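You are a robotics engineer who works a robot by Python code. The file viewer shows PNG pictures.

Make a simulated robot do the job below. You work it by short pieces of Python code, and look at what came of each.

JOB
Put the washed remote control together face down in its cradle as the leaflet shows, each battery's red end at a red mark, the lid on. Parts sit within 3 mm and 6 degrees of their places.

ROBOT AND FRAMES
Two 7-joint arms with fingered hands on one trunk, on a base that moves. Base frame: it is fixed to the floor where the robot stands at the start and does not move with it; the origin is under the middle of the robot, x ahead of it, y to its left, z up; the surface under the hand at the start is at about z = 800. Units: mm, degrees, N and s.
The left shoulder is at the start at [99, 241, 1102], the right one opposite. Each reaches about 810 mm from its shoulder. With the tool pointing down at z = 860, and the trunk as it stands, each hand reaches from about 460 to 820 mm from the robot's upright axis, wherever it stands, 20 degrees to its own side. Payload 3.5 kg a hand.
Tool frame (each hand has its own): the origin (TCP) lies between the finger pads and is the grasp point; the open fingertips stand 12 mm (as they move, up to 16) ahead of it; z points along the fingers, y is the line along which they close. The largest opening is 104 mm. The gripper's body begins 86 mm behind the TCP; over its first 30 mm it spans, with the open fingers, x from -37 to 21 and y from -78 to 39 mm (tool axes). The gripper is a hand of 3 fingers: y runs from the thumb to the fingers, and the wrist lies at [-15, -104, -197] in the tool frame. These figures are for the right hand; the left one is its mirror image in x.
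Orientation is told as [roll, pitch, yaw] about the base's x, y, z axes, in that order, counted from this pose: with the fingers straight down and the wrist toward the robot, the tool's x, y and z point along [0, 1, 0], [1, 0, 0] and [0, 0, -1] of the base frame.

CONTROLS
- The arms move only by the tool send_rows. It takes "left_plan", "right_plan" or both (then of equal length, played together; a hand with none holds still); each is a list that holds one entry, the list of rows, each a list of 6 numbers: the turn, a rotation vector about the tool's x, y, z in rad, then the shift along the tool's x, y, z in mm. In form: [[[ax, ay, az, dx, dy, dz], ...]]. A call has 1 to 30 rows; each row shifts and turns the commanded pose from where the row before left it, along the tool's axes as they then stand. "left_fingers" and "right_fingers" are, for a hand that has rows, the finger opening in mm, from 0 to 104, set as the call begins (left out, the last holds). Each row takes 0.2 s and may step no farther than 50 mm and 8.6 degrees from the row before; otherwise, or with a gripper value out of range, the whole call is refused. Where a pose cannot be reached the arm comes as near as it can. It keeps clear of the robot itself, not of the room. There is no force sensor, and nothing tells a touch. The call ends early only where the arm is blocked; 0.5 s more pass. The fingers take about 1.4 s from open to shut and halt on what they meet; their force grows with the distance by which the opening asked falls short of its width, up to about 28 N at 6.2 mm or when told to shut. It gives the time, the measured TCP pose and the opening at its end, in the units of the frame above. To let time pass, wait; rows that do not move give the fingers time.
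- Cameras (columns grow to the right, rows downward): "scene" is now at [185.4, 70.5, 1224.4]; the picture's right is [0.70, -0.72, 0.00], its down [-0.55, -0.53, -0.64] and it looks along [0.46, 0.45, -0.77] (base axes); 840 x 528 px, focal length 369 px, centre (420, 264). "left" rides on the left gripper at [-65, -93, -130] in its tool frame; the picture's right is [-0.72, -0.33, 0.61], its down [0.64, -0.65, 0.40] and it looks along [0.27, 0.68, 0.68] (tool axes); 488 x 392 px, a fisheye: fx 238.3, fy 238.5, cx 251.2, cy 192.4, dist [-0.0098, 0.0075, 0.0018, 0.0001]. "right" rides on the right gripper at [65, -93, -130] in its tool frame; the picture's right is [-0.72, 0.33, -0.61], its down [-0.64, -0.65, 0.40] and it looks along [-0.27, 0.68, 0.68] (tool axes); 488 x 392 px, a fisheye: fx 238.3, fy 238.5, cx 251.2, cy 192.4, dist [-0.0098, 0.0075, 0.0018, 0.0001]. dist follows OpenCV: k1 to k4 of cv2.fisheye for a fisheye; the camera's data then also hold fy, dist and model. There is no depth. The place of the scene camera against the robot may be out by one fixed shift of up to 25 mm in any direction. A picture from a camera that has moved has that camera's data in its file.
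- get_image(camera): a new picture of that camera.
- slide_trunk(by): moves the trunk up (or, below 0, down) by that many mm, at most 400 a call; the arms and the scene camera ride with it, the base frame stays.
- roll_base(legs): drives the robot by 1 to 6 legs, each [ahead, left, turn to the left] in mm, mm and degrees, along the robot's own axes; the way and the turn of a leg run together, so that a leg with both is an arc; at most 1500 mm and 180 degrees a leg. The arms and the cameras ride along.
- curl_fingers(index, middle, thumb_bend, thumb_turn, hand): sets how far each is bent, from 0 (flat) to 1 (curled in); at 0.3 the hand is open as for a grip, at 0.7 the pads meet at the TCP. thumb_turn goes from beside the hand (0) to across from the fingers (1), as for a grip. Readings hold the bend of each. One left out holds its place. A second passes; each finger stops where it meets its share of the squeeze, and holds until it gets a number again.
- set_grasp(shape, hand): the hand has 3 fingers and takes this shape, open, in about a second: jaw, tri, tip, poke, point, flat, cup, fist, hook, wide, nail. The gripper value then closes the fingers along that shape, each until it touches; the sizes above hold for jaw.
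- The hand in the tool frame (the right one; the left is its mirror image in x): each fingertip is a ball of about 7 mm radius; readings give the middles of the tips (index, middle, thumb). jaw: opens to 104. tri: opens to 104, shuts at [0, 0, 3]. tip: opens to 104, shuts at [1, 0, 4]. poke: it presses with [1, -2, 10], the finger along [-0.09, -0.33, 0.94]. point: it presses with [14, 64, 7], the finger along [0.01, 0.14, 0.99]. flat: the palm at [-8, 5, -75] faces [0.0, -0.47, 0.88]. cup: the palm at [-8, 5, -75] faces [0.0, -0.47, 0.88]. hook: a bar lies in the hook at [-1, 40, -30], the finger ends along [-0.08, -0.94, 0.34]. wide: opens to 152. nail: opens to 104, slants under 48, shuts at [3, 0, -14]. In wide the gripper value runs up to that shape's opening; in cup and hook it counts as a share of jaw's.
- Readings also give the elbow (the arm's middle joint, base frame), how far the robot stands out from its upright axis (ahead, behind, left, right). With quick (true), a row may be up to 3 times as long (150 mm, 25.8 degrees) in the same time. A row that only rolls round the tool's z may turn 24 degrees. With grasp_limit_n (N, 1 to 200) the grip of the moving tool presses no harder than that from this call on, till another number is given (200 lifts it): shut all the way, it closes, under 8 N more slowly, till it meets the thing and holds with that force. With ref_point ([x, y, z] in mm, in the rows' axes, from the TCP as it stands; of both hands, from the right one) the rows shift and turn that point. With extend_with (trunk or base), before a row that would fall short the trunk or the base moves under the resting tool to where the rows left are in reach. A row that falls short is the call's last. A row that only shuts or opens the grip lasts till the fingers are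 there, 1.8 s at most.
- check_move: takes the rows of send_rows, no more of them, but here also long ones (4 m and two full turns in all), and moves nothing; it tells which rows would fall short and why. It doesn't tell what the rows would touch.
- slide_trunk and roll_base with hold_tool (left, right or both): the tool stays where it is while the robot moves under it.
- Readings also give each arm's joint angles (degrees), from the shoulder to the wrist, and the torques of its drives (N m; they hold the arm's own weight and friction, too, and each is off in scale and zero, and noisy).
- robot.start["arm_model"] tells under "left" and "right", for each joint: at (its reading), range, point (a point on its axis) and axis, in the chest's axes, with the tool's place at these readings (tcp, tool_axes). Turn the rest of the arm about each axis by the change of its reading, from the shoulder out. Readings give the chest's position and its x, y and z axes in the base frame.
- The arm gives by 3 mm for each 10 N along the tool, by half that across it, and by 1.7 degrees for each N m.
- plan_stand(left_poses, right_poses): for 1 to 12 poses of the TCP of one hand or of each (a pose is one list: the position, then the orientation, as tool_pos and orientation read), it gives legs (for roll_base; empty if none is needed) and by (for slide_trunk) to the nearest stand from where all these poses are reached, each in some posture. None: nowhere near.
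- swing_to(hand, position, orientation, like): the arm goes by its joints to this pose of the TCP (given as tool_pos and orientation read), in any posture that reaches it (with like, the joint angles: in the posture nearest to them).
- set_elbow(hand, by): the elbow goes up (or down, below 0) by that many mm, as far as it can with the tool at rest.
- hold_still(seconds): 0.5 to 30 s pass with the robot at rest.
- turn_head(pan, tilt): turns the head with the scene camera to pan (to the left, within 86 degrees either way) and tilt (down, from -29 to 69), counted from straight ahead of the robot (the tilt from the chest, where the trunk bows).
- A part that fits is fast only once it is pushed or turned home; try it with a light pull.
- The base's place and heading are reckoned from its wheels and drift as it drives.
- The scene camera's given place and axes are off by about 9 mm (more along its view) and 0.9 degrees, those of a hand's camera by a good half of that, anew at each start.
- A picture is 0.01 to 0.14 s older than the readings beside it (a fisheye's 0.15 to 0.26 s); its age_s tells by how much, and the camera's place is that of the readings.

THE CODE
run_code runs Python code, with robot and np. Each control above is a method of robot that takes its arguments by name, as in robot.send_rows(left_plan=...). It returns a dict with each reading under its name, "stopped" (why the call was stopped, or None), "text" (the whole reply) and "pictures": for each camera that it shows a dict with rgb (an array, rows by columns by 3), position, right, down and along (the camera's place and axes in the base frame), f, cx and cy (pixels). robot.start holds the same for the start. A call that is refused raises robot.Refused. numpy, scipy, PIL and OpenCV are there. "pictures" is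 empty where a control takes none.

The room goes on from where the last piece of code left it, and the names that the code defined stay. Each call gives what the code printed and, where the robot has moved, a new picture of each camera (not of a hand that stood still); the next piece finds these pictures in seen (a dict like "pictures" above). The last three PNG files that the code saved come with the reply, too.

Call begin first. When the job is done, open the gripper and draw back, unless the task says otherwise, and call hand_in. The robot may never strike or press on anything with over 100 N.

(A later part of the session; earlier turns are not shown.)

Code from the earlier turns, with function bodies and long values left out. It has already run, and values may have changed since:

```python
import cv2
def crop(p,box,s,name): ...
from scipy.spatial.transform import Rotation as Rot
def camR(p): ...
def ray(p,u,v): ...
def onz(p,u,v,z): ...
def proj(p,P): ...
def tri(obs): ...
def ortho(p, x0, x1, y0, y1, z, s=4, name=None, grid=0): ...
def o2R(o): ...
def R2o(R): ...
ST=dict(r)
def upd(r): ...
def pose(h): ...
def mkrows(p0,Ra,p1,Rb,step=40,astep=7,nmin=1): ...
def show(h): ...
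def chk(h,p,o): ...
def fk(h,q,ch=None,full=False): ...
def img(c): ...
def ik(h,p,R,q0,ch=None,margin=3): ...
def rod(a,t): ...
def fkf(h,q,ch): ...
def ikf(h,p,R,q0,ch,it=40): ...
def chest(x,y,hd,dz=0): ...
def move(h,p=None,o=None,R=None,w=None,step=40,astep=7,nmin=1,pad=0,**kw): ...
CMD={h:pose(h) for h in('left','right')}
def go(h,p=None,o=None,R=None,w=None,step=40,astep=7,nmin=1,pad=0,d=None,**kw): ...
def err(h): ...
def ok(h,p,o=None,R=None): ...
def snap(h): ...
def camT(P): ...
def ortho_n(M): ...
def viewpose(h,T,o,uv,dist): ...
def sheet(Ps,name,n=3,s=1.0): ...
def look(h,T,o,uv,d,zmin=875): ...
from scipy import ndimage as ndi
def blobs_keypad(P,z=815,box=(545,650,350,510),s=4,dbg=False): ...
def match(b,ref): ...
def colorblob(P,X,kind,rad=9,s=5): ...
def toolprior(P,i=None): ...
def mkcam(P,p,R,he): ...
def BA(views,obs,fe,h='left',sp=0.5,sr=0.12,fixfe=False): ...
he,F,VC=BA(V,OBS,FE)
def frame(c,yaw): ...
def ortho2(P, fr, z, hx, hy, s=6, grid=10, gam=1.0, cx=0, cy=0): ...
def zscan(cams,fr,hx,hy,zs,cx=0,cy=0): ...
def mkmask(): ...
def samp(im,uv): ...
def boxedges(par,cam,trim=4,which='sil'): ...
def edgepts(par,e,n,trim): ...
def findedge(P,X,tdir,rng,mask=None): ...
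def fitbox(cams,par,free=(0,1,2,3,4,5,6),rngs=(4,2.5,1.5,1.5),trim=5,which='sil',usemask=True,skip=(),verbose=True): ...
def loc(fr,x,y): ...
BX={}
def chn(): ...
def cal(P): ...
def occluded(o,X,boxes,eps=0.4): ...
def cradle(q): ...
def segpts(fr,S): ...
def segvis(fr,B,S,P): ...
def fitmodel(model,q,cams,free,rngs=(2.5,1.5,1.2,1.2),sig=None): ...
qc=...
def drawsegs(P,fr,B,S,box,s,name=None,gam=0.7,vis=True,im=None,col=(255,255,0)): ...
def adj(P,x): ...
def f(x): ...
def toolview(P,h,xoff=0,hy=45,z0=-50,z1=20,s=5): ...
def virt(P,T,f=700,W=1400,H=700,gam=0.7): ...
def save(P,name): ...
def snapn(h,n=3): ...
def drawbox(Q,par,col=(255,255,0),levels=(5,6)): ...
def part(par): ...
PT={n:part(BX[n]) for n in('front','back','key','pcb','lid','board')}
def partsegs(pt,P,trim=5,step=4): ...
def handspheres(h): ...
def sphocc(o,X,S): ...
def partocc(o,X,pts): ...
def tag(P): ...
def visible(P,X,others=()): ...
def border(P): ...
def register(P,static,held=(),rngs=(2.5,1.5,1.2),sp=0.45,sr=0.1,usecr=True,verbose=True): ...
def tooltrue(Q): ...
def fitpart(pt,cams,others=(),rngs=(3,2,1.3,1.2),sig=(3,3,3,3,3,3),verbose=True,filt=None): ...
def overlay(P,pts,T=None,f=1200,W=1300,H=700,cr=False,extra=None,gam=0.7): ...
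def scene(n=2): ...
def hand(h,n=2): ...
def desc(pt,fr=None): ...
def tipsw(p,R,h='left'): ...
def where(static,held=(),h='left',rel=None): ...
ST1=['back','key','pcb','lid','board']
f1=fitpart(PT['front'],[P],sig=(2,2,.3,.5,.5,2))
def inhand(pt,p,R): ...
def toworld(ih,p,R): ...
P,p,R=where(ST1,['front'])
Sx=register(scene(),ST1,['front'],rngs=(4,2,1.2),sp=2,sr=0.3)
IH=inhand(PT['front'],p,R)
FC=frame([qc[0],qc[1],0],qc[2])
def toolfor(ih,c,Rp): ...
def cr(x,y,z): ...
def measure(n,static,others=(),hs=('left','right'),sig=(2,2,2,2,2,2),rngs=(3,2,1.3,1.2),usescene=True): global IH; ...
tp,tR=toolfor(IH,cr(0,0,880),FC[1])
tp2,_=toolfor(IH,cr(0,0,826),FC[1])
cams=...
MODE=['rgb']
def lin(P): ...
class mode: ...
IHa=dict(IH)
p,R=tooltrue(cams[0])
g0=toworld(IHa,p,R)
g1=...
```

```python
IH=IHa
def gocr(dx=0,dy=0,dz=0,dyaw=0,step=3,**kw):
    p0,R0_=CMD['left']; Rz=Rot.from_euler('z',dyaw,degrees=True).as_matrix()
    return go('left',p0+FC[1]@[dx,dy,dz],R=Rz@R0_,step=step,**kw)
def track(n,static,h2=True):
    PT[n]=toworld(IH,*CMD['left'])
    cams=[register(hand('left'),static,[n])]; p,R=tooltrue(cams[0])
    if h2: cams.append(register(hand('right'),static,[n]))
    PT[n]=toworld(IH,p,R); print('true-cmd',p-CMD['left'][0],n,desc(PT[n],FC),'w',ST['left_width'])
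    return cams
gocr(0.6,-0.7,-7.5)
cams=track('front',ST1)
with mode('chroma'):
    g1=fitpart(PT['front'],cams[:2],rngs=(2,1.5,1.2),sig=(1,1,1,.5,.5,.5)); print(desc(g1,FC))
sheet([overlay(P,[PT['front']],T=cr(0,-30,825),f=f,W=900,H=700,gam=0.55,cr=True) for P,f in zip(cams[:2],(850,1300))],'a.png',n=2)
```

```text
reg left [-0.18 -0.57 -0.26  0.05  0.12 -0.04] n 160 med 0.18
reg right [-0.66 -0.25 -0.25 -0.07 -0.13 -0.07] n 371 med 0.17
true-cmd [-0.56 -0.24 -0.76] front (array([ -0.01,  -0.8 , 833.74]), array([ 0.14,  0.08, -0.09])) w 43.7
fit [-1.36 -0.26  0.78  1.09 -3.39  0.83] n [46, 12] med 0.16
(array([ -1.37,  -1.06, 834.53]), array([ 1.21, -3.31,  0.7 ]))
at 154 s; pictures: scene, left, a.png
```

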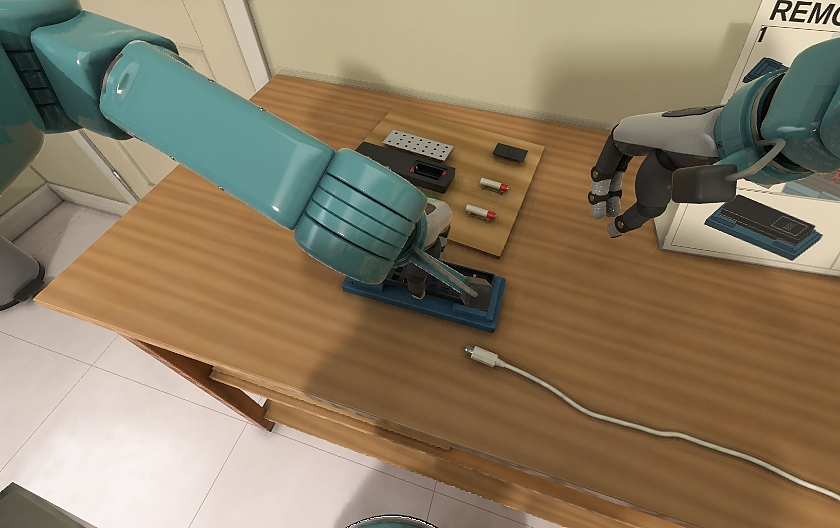

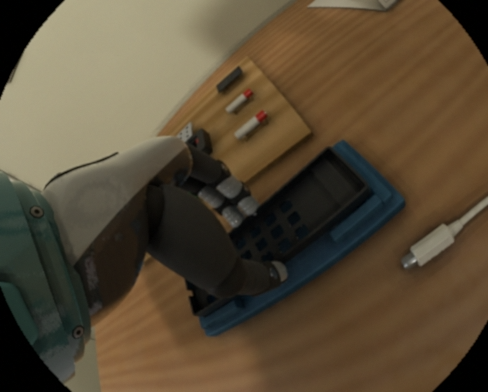

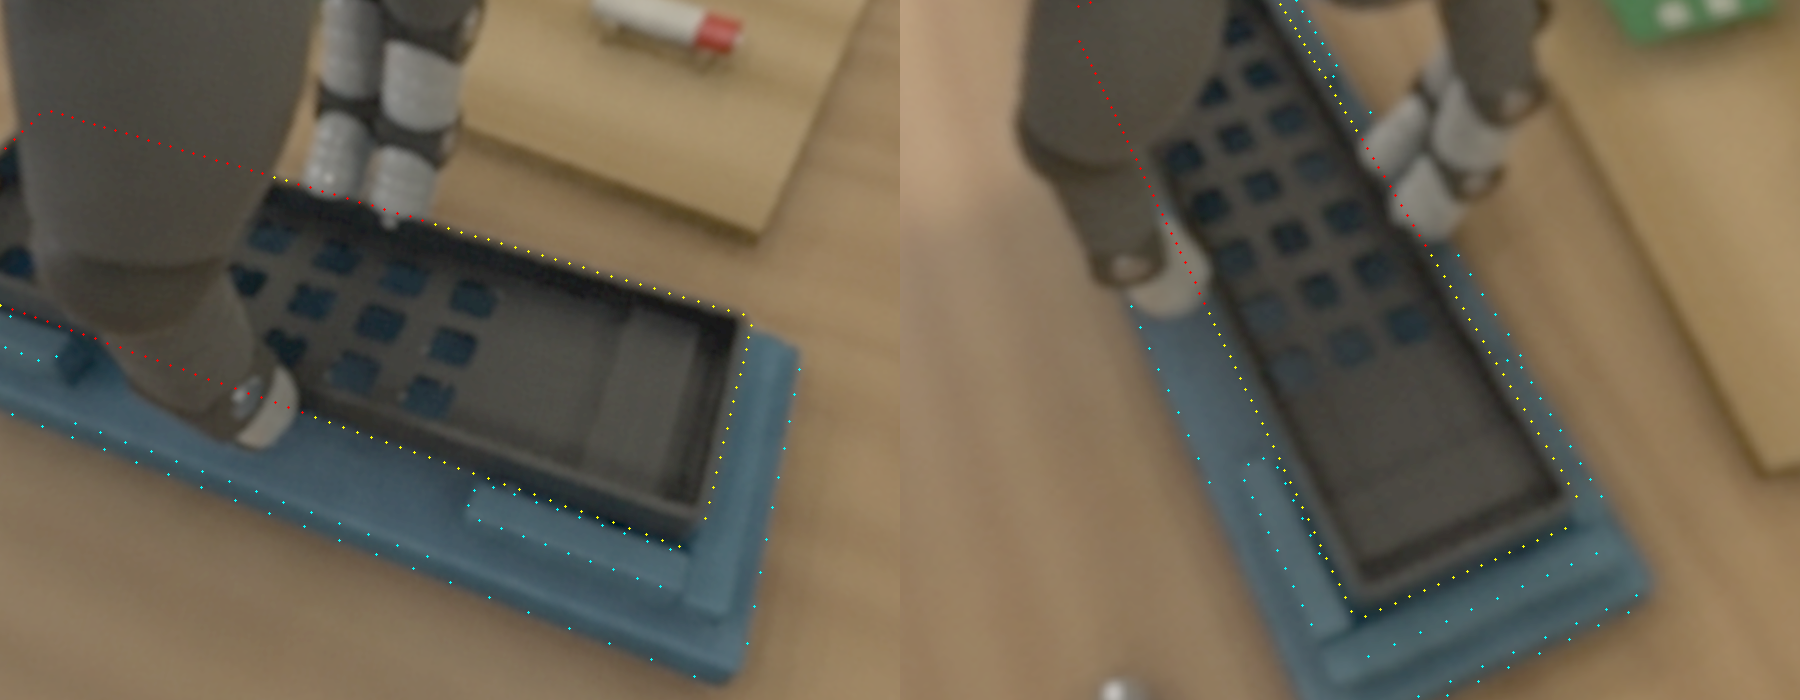

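```python
ref_img=cams[0]
def flow(A,B,boxes):
    out=[]
    for (x0,y0,x1,y1) in boxes:
        a=A['rgb'][y0:y1,x0:x1].astype(np.float32).mean(2); b=B['rgb'][y0-6:y1+6,x0-6:x1+6].astype(np.float32).mean(2)
        a=cv2.resize(a,None,fx=5,fy=5,interpolation=cv2.INTER_CUBIC); b=cv2.resize(b,None,fx=5,fy=5,interpolation=cv2.INTER_CUBIC)
        m=cv2.matchTemplate(b,a,cv2.TM_CCOEFF_NORMED); _,v,_,l=cv2.minMaxLoc(m); out.append((round(l[0]/5-6,1),round(l[1]/5-6,1),round(v,2)))
    return out
bx=[(305,158,355,200),(250,205,305,250),(186,285,215,312)]
gocr(0,0.4,-4,step=2); cams=track('front',ST1,False); print(flow(ref_img,cams[0],bx))
gocr(0,0,-2.5,step=2); cams=track('front',ST1,False); print(flow(ref_img,cams[0],bx))
gocr(0,0,-1.5,step=2); cams=track('front',ST1); print(flow(ref_img,cams[0],bx))
sheet([overlay(P,[PT['front']],T=cr(0,-30,825),f=f,W=900,H=700,gam=0.55,cr=True) for P,f in zip(cams[:2],(850,1300))],'a.png',n=2)
```

```text
reg left [-0.16  0.01 -0.05  0.13  0.09 -0.06] n 169 med 0.16
true-cmd [-0.18  0.75 -0.42] front (array([  0.59,   0.48, 830.09]), array([ 0.18,  0.06, -0.08])) w 43.7
[(0.0, 0.2, 0.98), (0.0, 0.2, 0.99), (0.0, -0.4, 0.99)]
reg left [ 0.15 -0.24  0.38  0.22  0.   -0.07] n 170 med 0.19
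true-cmd [-0.11  0.67 -0.21] front (array([  0.65,   0.39, 827.79]), array([ 0.27, -0.05, -0.07])) w 43.6
[(0.4, 1.0, 0.97), (-0.2, 0.2, 0.99), (-1.4, -0.8, 0.98)]
reg left [ 0.21 -0.35  0.69  0.09  0.01 -0.06] n 171 med 0.2
reg right [-0.4  -0.48 -0.22 -0.04 -0.1  -0.05] n 380 med 0.18
true-cmd [-0.02  0.44  0.67] front (array([  0.68,   0.14, 827.18]), array([ 0.16, -0.11, -0.11])) w 43.7
[(0.4, 0.6, 0.98), (-0.4, 0.0, 0.98), (-1.6, -0.8, 0.98)]
at 157 s; pictures: scene, left, a.png
```

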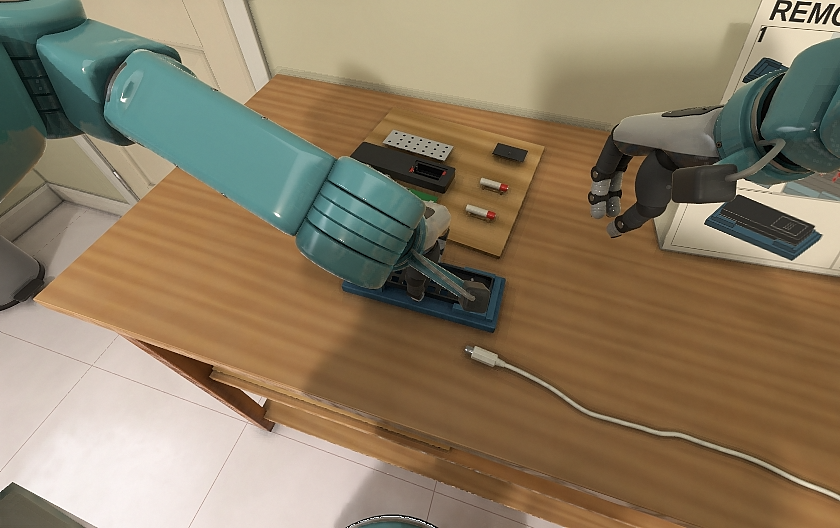

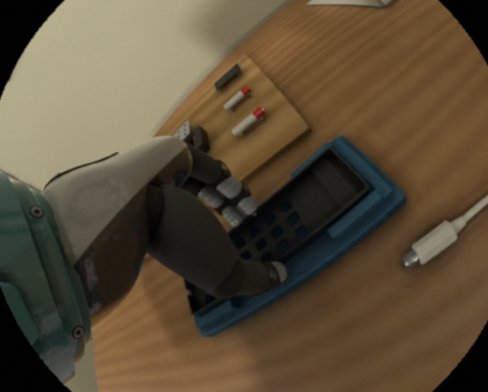

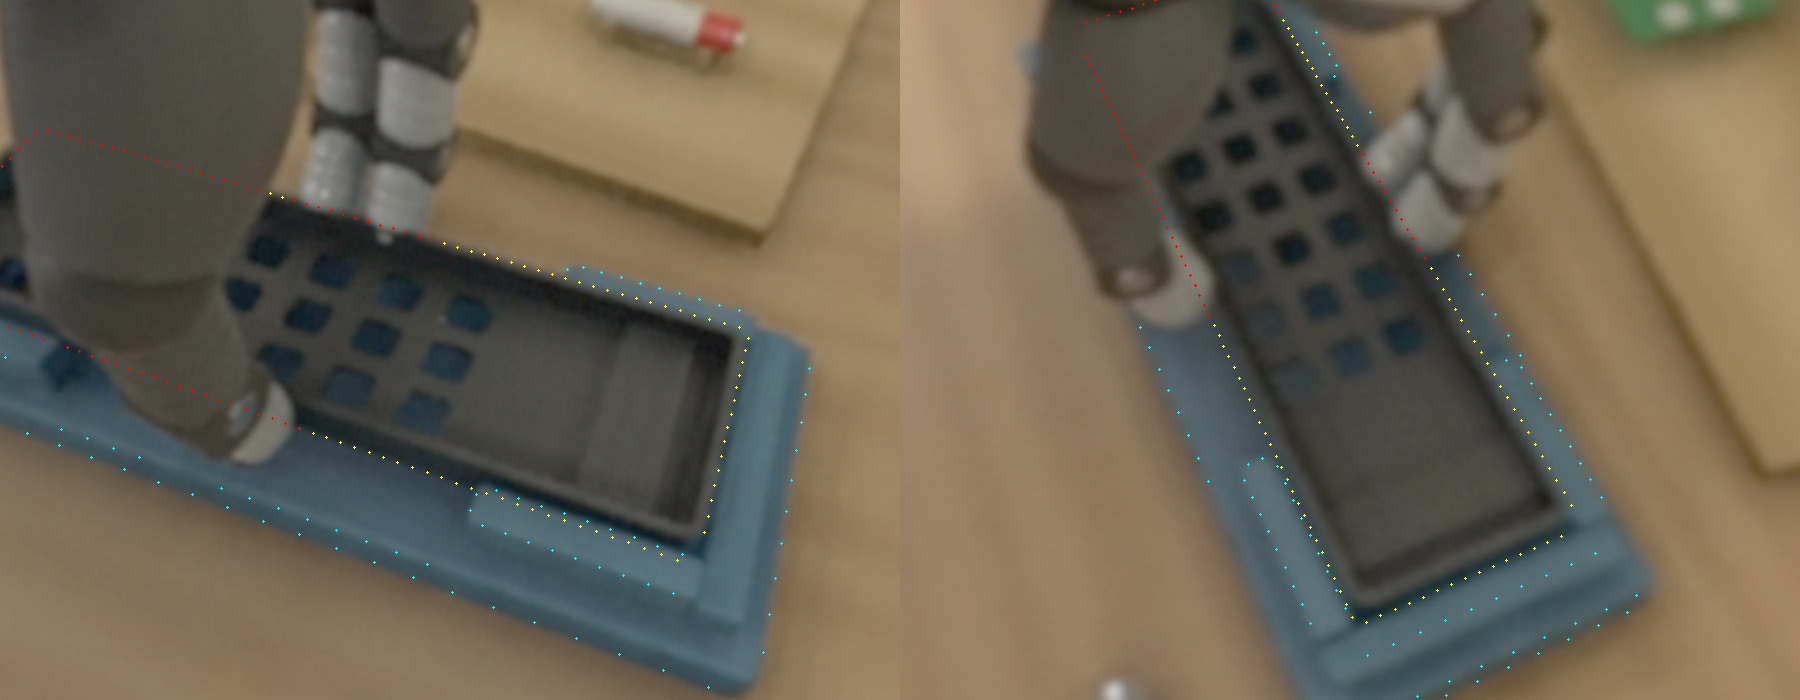

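```python
gocr(-0.5,0,0.3)
go('left',w=58); go('left',d=[0,0,15],step=5); go('left',d=[0,0,45],step=15)
tp=viewpose('left',cr(0,0,825),[0,10,12],(345,175),235); print(tp)
go('left',[345,365,900],[0,10,12],step=20)
cams=[register(hand(h),ST1,['front']) for h in('left','right')]+[register(scene(),ST1,['front'],rngs=(4,2,1.2),sp=2,sr=0.3)]
g=dict(PT['front'],c=cr(0,0,827),R=FC[1].copy())
sheet([overlay(P,[g],f=f,W=900,H=700,gam=0.55,cr=False) for P,f in zip(cams,(1100,1100,2000))],'a.png',n=2)
```

```text
[339.97 347.43 895.2 ]
reg left [ 0.26  0.56 -0.52 -0.06  0.04 -0.2 ] n 373 med 0.13
reg right [-0.66 -0.16 -0.3  -0.07 -0.16 -0.05] n 483 med 0.18
reg scene [-1.99 -0.52 -1.95 -0.13 -0.3   0.01] n 472 med 0.12
at 164 s; pictures: scene, left, a.png
```

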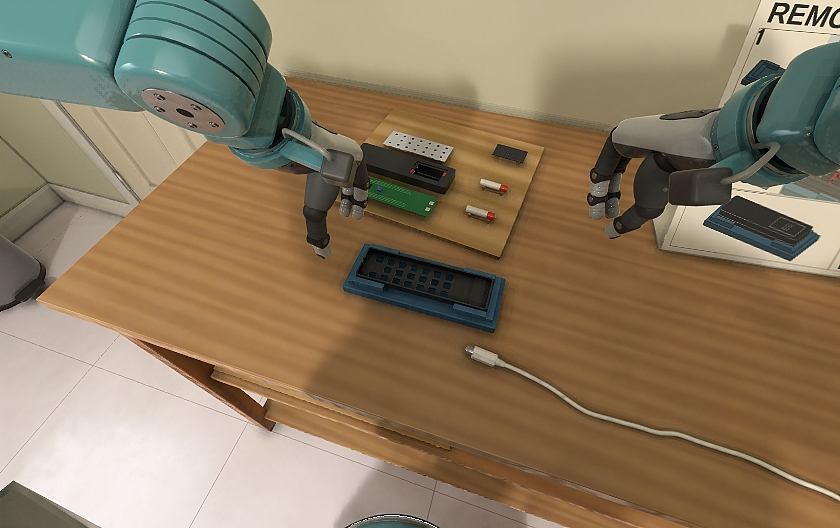

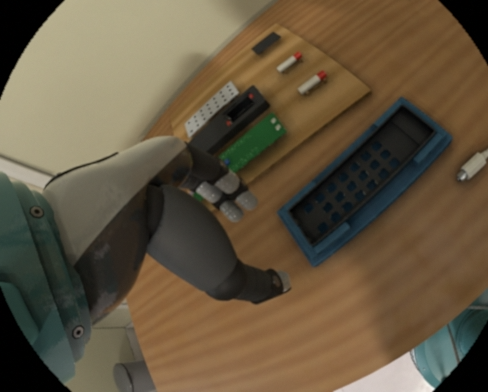

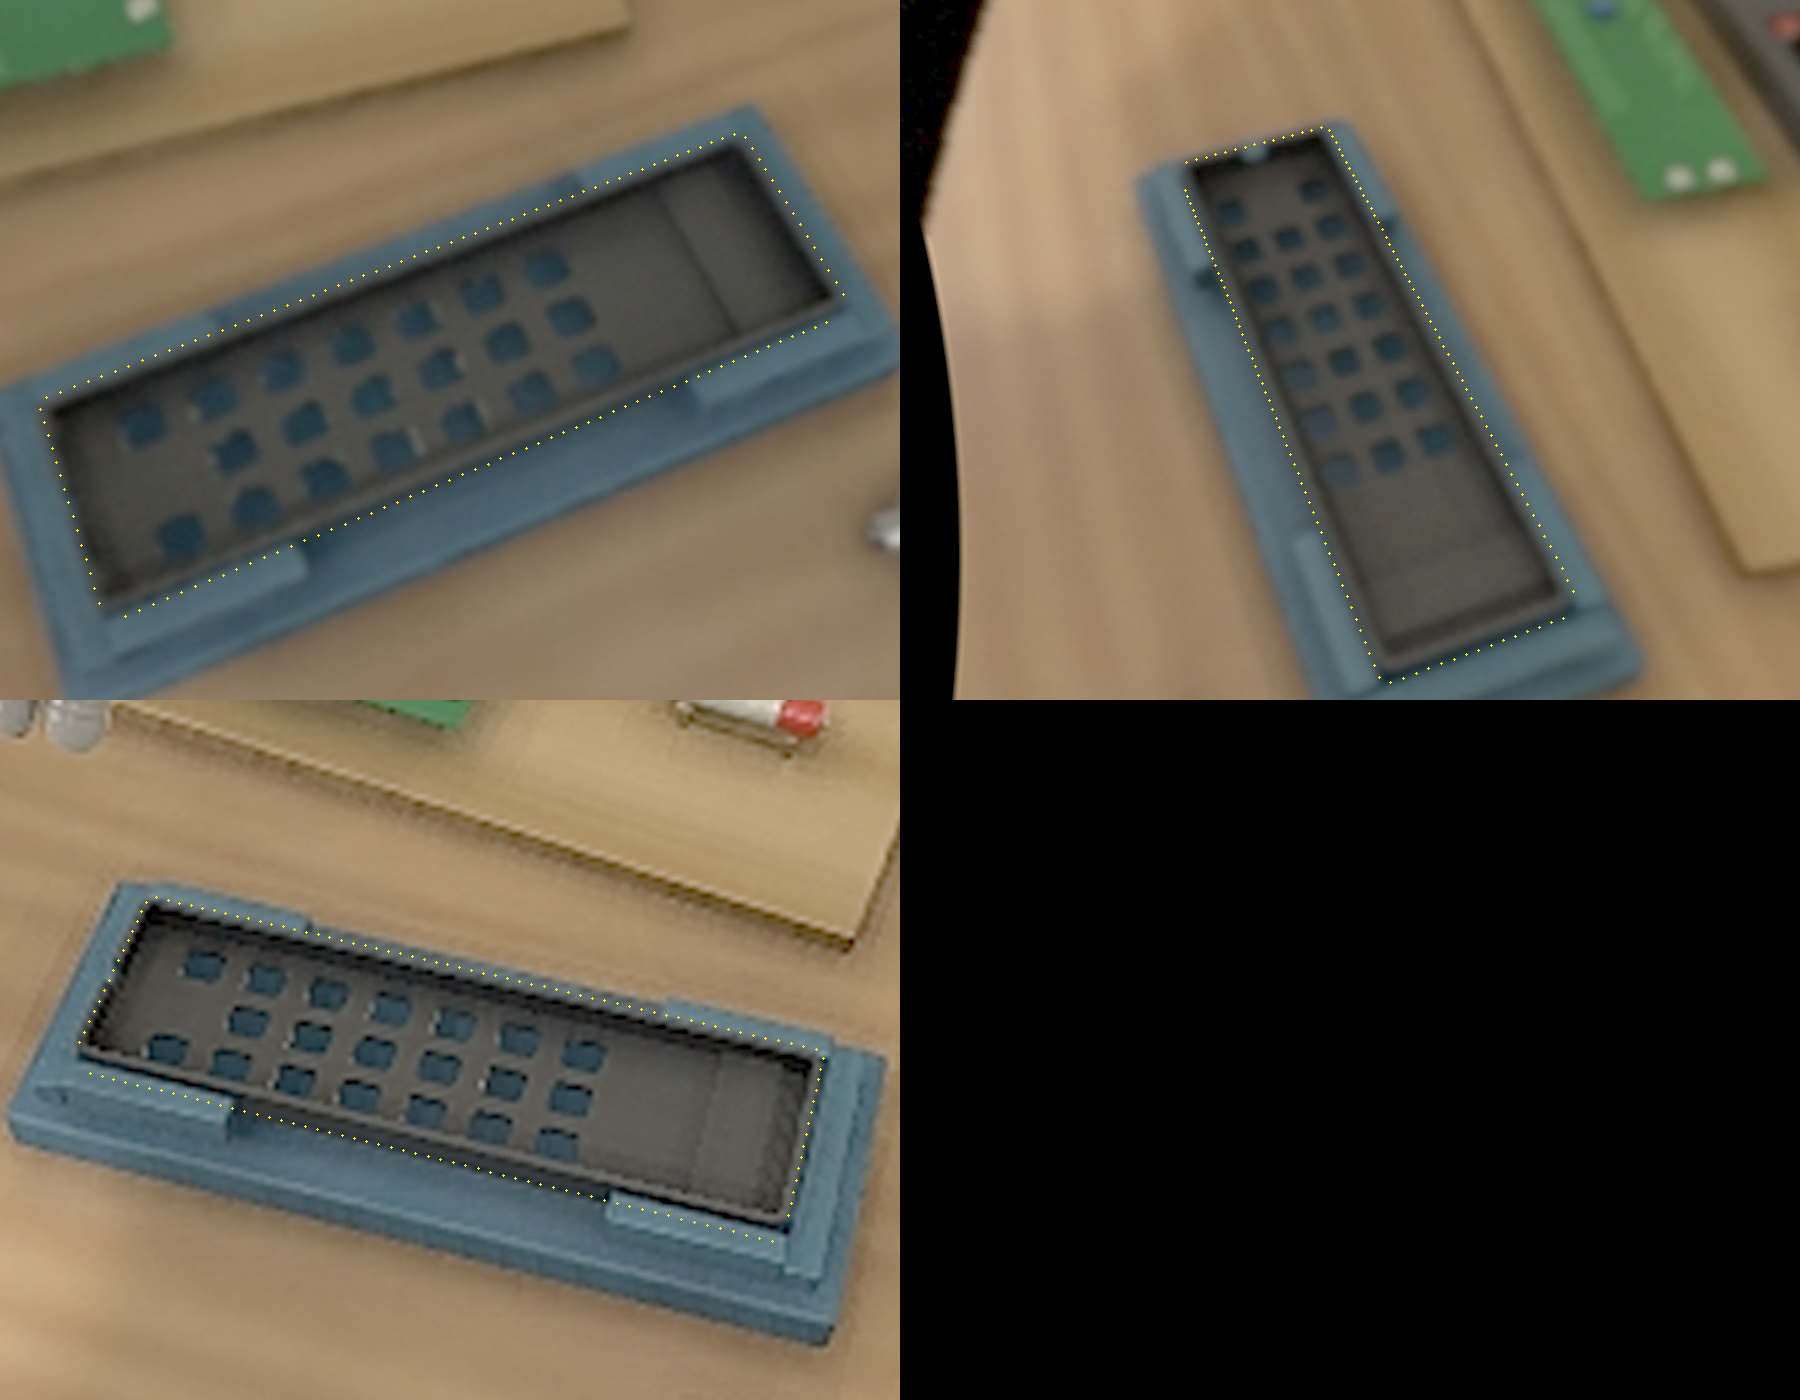

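```python
HG=[(x,17.3+16*j) for j in range(-3,4) for x in(-13,0,13) if not(j==3 and x==0)]
def holes(P,fr,z,kind,s=5):
    hx,hy=30,90; im=ortho2(P,fr,z,hx,hy,s,0).astype(np.float32)
    f=(im[...,2]-im[...,0]) if kind=='blue' else (im[...,0]-im[...,2])
    if kind=='blue': f=f/(im.sum(2)+30)*100
    f=cv2.GaussianBlur(f,(0,0),2); out={}
    for k,(x,y) in enumerate(HG):
        for it in range(3):
            r=int(round((hx-x)*s));c=int(round((hy-y)*s)); a=f[r-6*s:r+6*s+1,c-7*s:c+7*s+1]; lo,hi=np.percentile(a,12),np.percentile(a,88)
            w=np.clip((a-lo)/(hi-lo)*2-0.5,0,1); cr_,cc_=ndi.center_of_mass(w); x=hx-(r-6*s+cr_)/s; y=hy-(c-7*s+cc_)/s
        out[k]=proj(P,fr[0]*[1,1,0]+fr[1]@[x,y,z])
    return out
ff=frame([BX['front'][0],BX['front'][1],0],BX['front'][2])
H0={i:holes(VC[i],ff,808,'wood') for i in(5,6,12,21,22,1)}
A=np.array([ff[1].T@(tri([(VC[i],*H0[i][k]) for i in H0])[0]-ff[0]) for k in range(20)])
print(np.c_[np.array(HG),A][[k for k in range(20) if HG[k][0]>=0]])
H1=[holes(P,FC,818.5,'blue') for P in cams]
B=np.array([FC[1].T@(tri([(P,*h[k]) for P,h in zip(cams,H1)])[0]-FC[0]) for k in range(20)])
print(np.c_[np.array(HG),B][[k for k in range(20) if HG[k][0]>=0]])
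sheet([ortho2(P,FC,826.5,42,105,6,gam=0.55) for P in cams],'a.png',n=1)
```

```text
[[  0.   -30.7    0.07 -29.91 808.08]
 [ 13.   -30.7   12.8  -29.89 808.  ]
 [  0.   -14.7    0.2  -13.88 807.93]
 [ 13.   -14.7   12.96 -13.8  807.89]
 [  0.     1.3    0.03   2.01 808.19]
 [ 13.     1.3   12.89   2.15 807.83]
 [  0.    17.3    0.21  18.14 807.94]
 [ 13.    17.3   12.85  18.13 807.99]
 [  0.    33.3   -0.04  33.89 808.32]
 [ 13.    33.3   12.86  34.08 807.95]
 [  0.    49.3    0.19  49.97 808.09]
 [ 13.    49.3   12.75  50.03 808.09]
 [ 13.    65.3   12.62  65.68 808.52]]
[[  0.   -30.7   -0.26 -29.36 818.21]
 [ 13.   -30.7   12.96 -29.31 818.31]
 [  0.   -14.7   -0.47 -13.62 818.67]
 [ 13.   -14.7   12.97 -13.49 818.55]
 [  0.     1.3   -0.23   2.74 818.28]
 [ 13.     1.3   13.08   2.79 817.91]
 [  0.    17.3   -0.44  18.63 818.47]
 [ 13.    17.3   12.79  18.48 818.73]
 [  0.    33.3   -0.55  34.48 818.57]
 [ 13.    33.3   13.16  34.63 818.45]
 [  0.    49.3   -0.42  50.33 818.78]
 [ 13.    49.3   13.06  50.37 818.78]
 [ 13.    65.3   13.15  66.56 818.69]]
at 164 s; pictures: a.png
```

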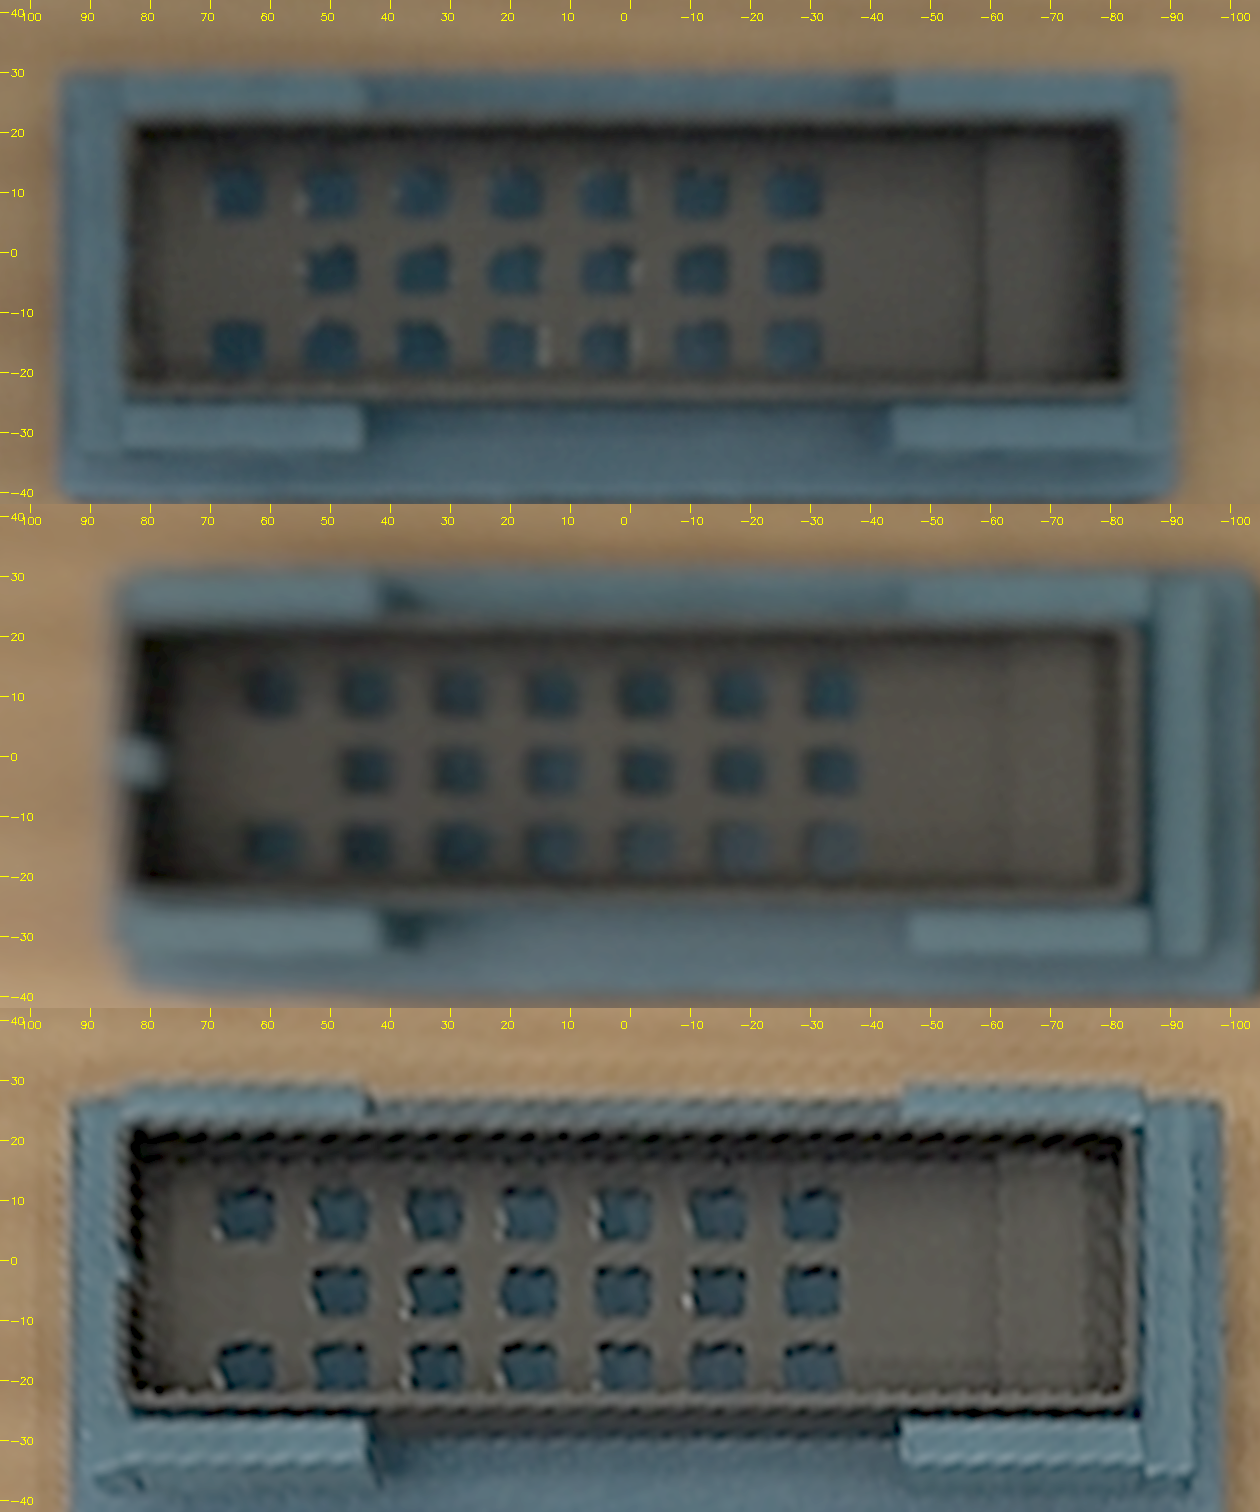

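```python
PT['front']=dict(PT['front'],c=cr(-0.2,0.5,826.75),R=FC[1].copy())
ALL=['front','back','key','pcb','lid','board']
pb=PT['back']; gp=pb['c']+pb['R']@[0,-6,0]
go('left',[gp[0],gp[1],890],[0,0,6.1],w=50.5,step=30); go('left',[gp[0],gp[1],840],step=15)
P,p,R=where(ALL,rel=PT['back'])
print(ok('left',[365,505,825],[0,0,13]))
```

```text
reg left [ 0.21  0.14  0.33 -0.    0.02 -0.09] n 279 med 0.12
true-cmd [ 0.36  0.62 -0.24] true [554.11 410.04 839.76] [0.08 0.2  5.87]
tips rel [[32.5, -11.0, 10.4], [33.2, 5.4, 11.1], [-33.7, -5.1, 11.9]] w 51.1
True
at 167 s; pictures: scene, left
```

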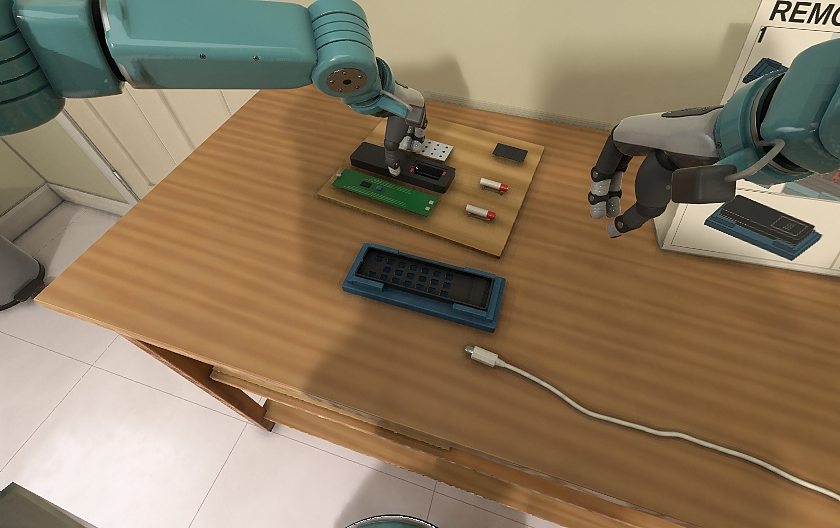

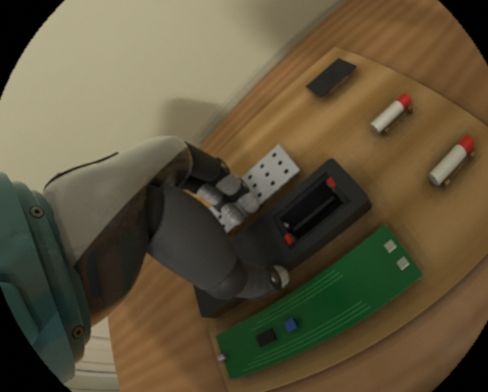

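```python
go('left',w=49.3,d=[-0.4,-0.3,-5]); print(ST['left_width'])
go('left',d=[0,0,-7.8],step=3)
P,p,R=where(ALL,rel=PT['back'])
k=fitpart(PT['key'],[P],sig=(2,2,.1,.1,.1,2)); k=fitpart(PT['pcb'],[P],sig=(2,2,.1,.1,.1,2)); k=fitpart(PT['back'],[P],sig=(2,2,.1,.1,.1,2))
save(overlay(P,[PT[n] for n in ('back','key','pcb')],f=1000),'a.png')
```

```text
50.2
reg left [-0.19  0.06  0.64 -0.    0.07 -0.09] n 270 med 0.13
true-cmd [-0.29  0.27 -0.73] true [553.05 409.39 826.47] [0.06 0.22 5.86]
tips rel [[31.4, -11.6, -2.9], [32.0, 4.8, -2.2], [-33.9, -6.7, -2.1]] w 50.0
fit [-0.43 -0.04 -0.02  0.01  0.06  0.62] n [38] med 0.08
fit [ 0.07 -0.05 -0.08  0.06  0.04 -0.02] n [93] med 0.1
fit [-0.08 -0.02  0.04  0.02 -0.01  0.04] n [52] med 0.09
at 169 s; pictures: scene, left, a.png
```

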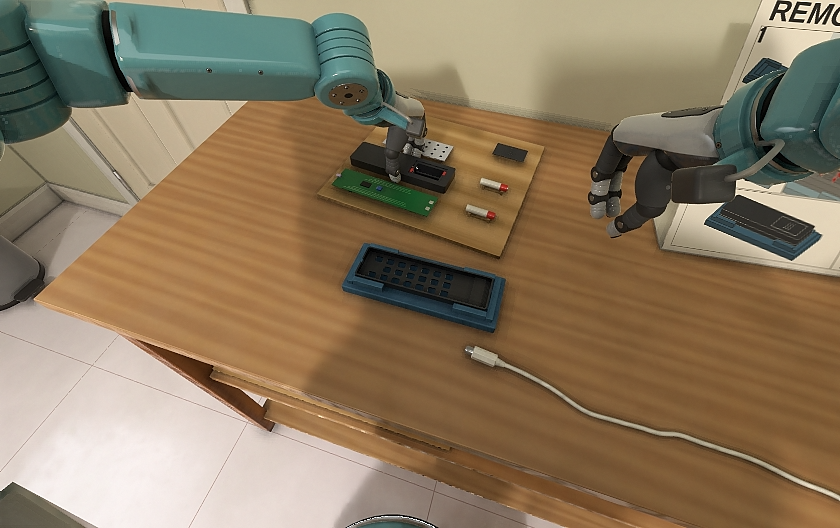

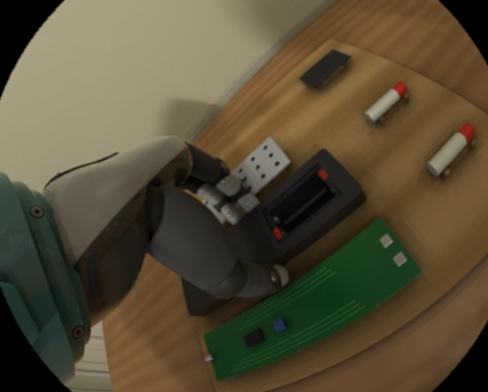

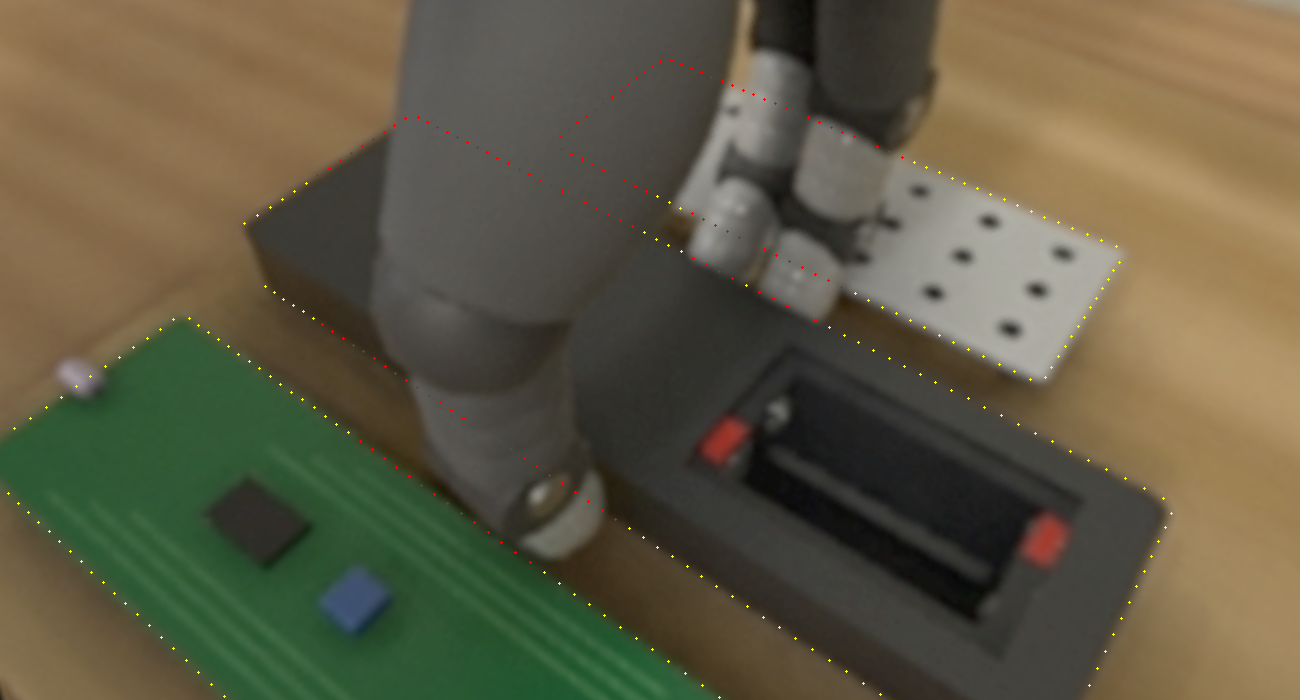

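```python
Pb_close=P
go('left',d=[0.4,0,0]); go('left',w=0,grasp_limit_n=8); print(ST['left_width'],ST['left_fingertips'])
ST2=['front','key','pcb','lid','board']
P,p,R=where(ST2,['back'],rel=PT['back'])
IH=inhand(fitpart(PT['back'],[P],sig=(2,2,.3,.5,.5,2)),p,R)
go('left',d=[0,0,12],step=3); go('left',d=[0,0,50],step=12)
cams=measure('back',ST2,hs=('left',))
save(overlay(cams[0],[PT['back']],f=1000),'a.png')
```

```text
42.7 [[-6.3, 29.0, 4.4], [11.6, 29.2, 4.3], [-0.7, -29.9, 2.8]]
reg left [-0.4   0.05  0.55  0.01  0.05 -0.07] n 226 med 0.12
true-cmd [-0.72  0.39 -0.75] true [553.03 409.51 826.45] [0.08 0.21 5.88]
tips rel [[27.5, -12.5, -2.5], [28.5, 5.7, -2.7], [-30.6, -6.4, -1.0]] w 42.6
fit [-1.07 -0.07  0.07  0.06 -0.15 -0.21] n [52] med 0.08
reg left [-0.17 -0.03  0.24 -0.03  0.04 -0.09] n 227 med 0.1
true-cmd [-0.36  0.14 -0.74]
reg scene [-1.02  0.42 -0.19 -0.33 -0.18  0.07] n 421 med 0.19
fit [-0.11  0.15 -0.1  -0.47 -0.18  0.04] n [58, 84] med 0.11
back in cradle frame (array([200.47, 100.04, 886.75]), array([-0.4 , -0.32, -7.1 ])) in hand [ 5.91 -0.48  1.72] w 42.6
at 174 s; pictures: scene, left, a.png
```

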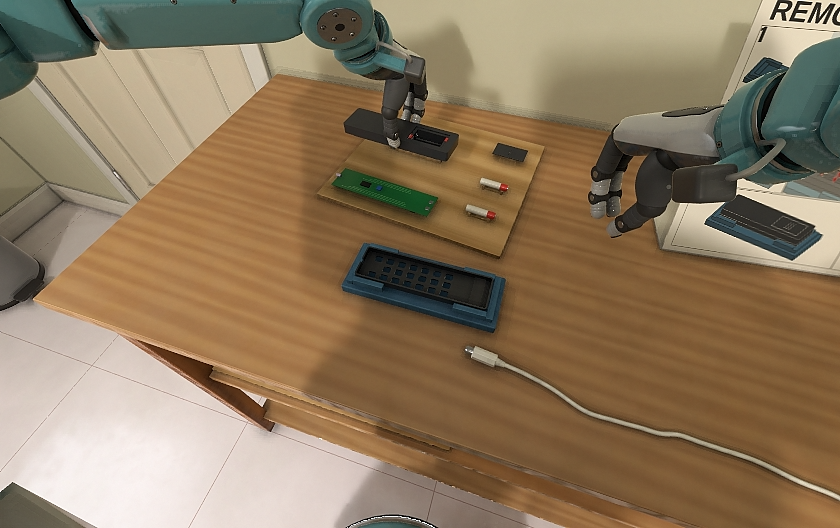

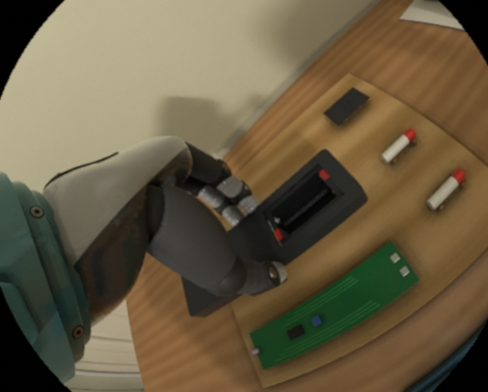

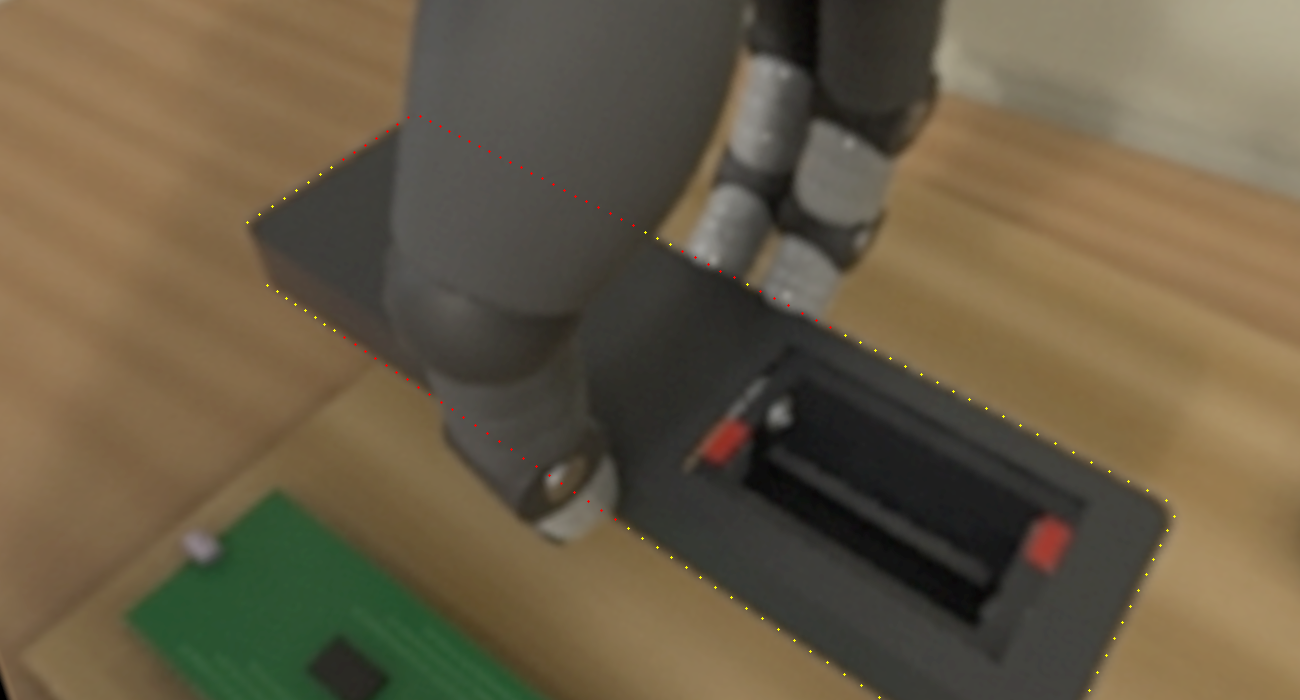

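```python
go('right',[520,170,930],[0,-35,48],step=25,astep=4) if ok('right',[520,170,930],[0,-35,48]) else None
if ok('left',[500,400,1030],[0,0,0]):
    go('left',[500,400,1030],[0,0,0],step=20)
    PT['back']=toworld(IH,*CMD['left'])
    P=hand('right',4); print(P['position']); Pu=P
    save(virt(P,PT['back']['c'],2000,1400,700,gam=0.5),'a.png')
```

```text
[374.58 104.53 978.33]
at 179 s; pictures: scene, right, left, a.png
```

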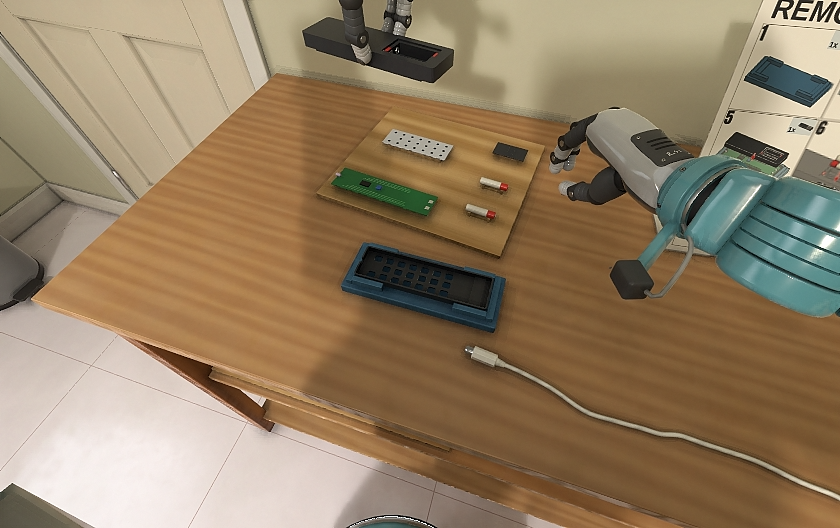

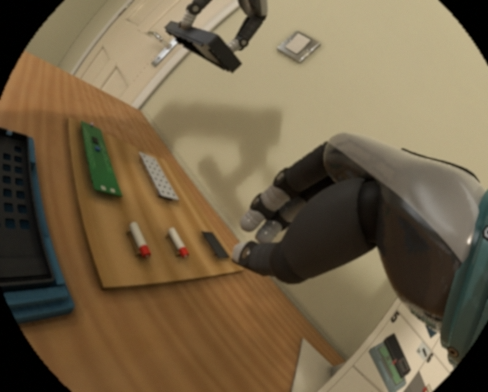

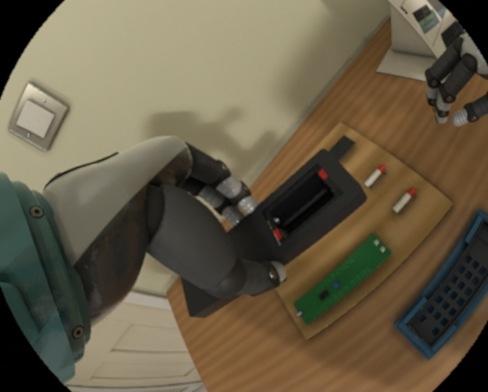

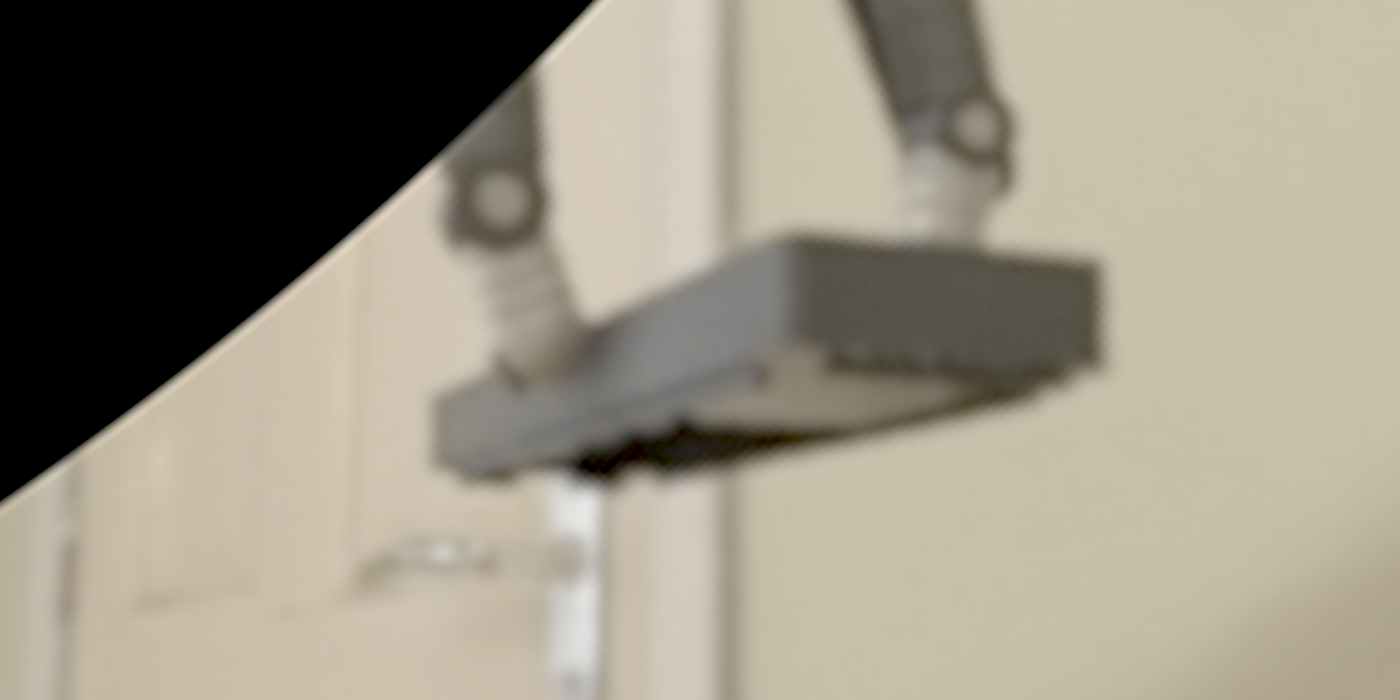

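```python
Rside=frame([0,0,0],13)[1]
tp,tR=toolfor(IH,[365,510,860],Rside)
go('left',tp,R=tR,step=20,astep=3)
go('left',d=[0,0,-33],step=8)
PT['back']=toworld(IH,*CMD['left']); P=register(hand('left'),ST2,['back']); p,R=tooltrue(P); print(p-CMD['left'][0],desc(toworld(IH,p,R)))
ref_img=P; bx=[(305,158,355,200),(265,205,305,250),(186,285,215,312)]
for dz in(-4,-1.5,-1.5):
    go('left',d=[0,0,dz],step=2); P=register(hand('left'),ST2,['back']); p,R=tooltrue(P); print(p-CMD['left'][0],desc(toworld(IH,p,R)),flow(ref_img,P,bx))
```

```text
reg left [-0.59 -0.11 -0.2  -0.04 -0.15 -0.03] n 271 med 0.19
[-0.21  0.48 -1.33] (array([364.82, 510.49, 825.67]), array([ 0.07, -0.15, 12.68]))
reg left [-0.31  0.17 -0.44 -0.   -0.21 -0.01] n 280 med 0.21
[ 0.35 -0.22 -1.05] (array([365.38, 509.8 , 821.95]), array([ 0.09, -0.21, 12.71])) [(0.0, 0.0, 1.0), (0.0, 0.0, 0.99), (0.0, 0.0, 0.99)]
reg left [-0.79 -0.27 -0.48 -0.07 -0.18 -0.07] n 277 med 0.19
[ 0.31 -0.15 -0.71] (array([365.35, 509.86, 820.79]), array([ 0.02, -0.19, 12.67])) [(0.0, 0.0, 1.0), (0.0, 0.0, 0.99), (0.0, 0.0, 0.99)]
reg left [-0.62  0.33 -0.96 -0.01 -0.27 -0.  ] n 278 med 0.21
[ 0.    0.52 -1.51] (array([365.04, 510.54, 818.49]), array([ 0.07, -0.25, 12.7 ])) [(1.6, 2.0, 0.98), (1.4, 1.0, 0.96), (-2.0, -0.8, 0.95)]
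at 187 s; pictures: scene, left
```

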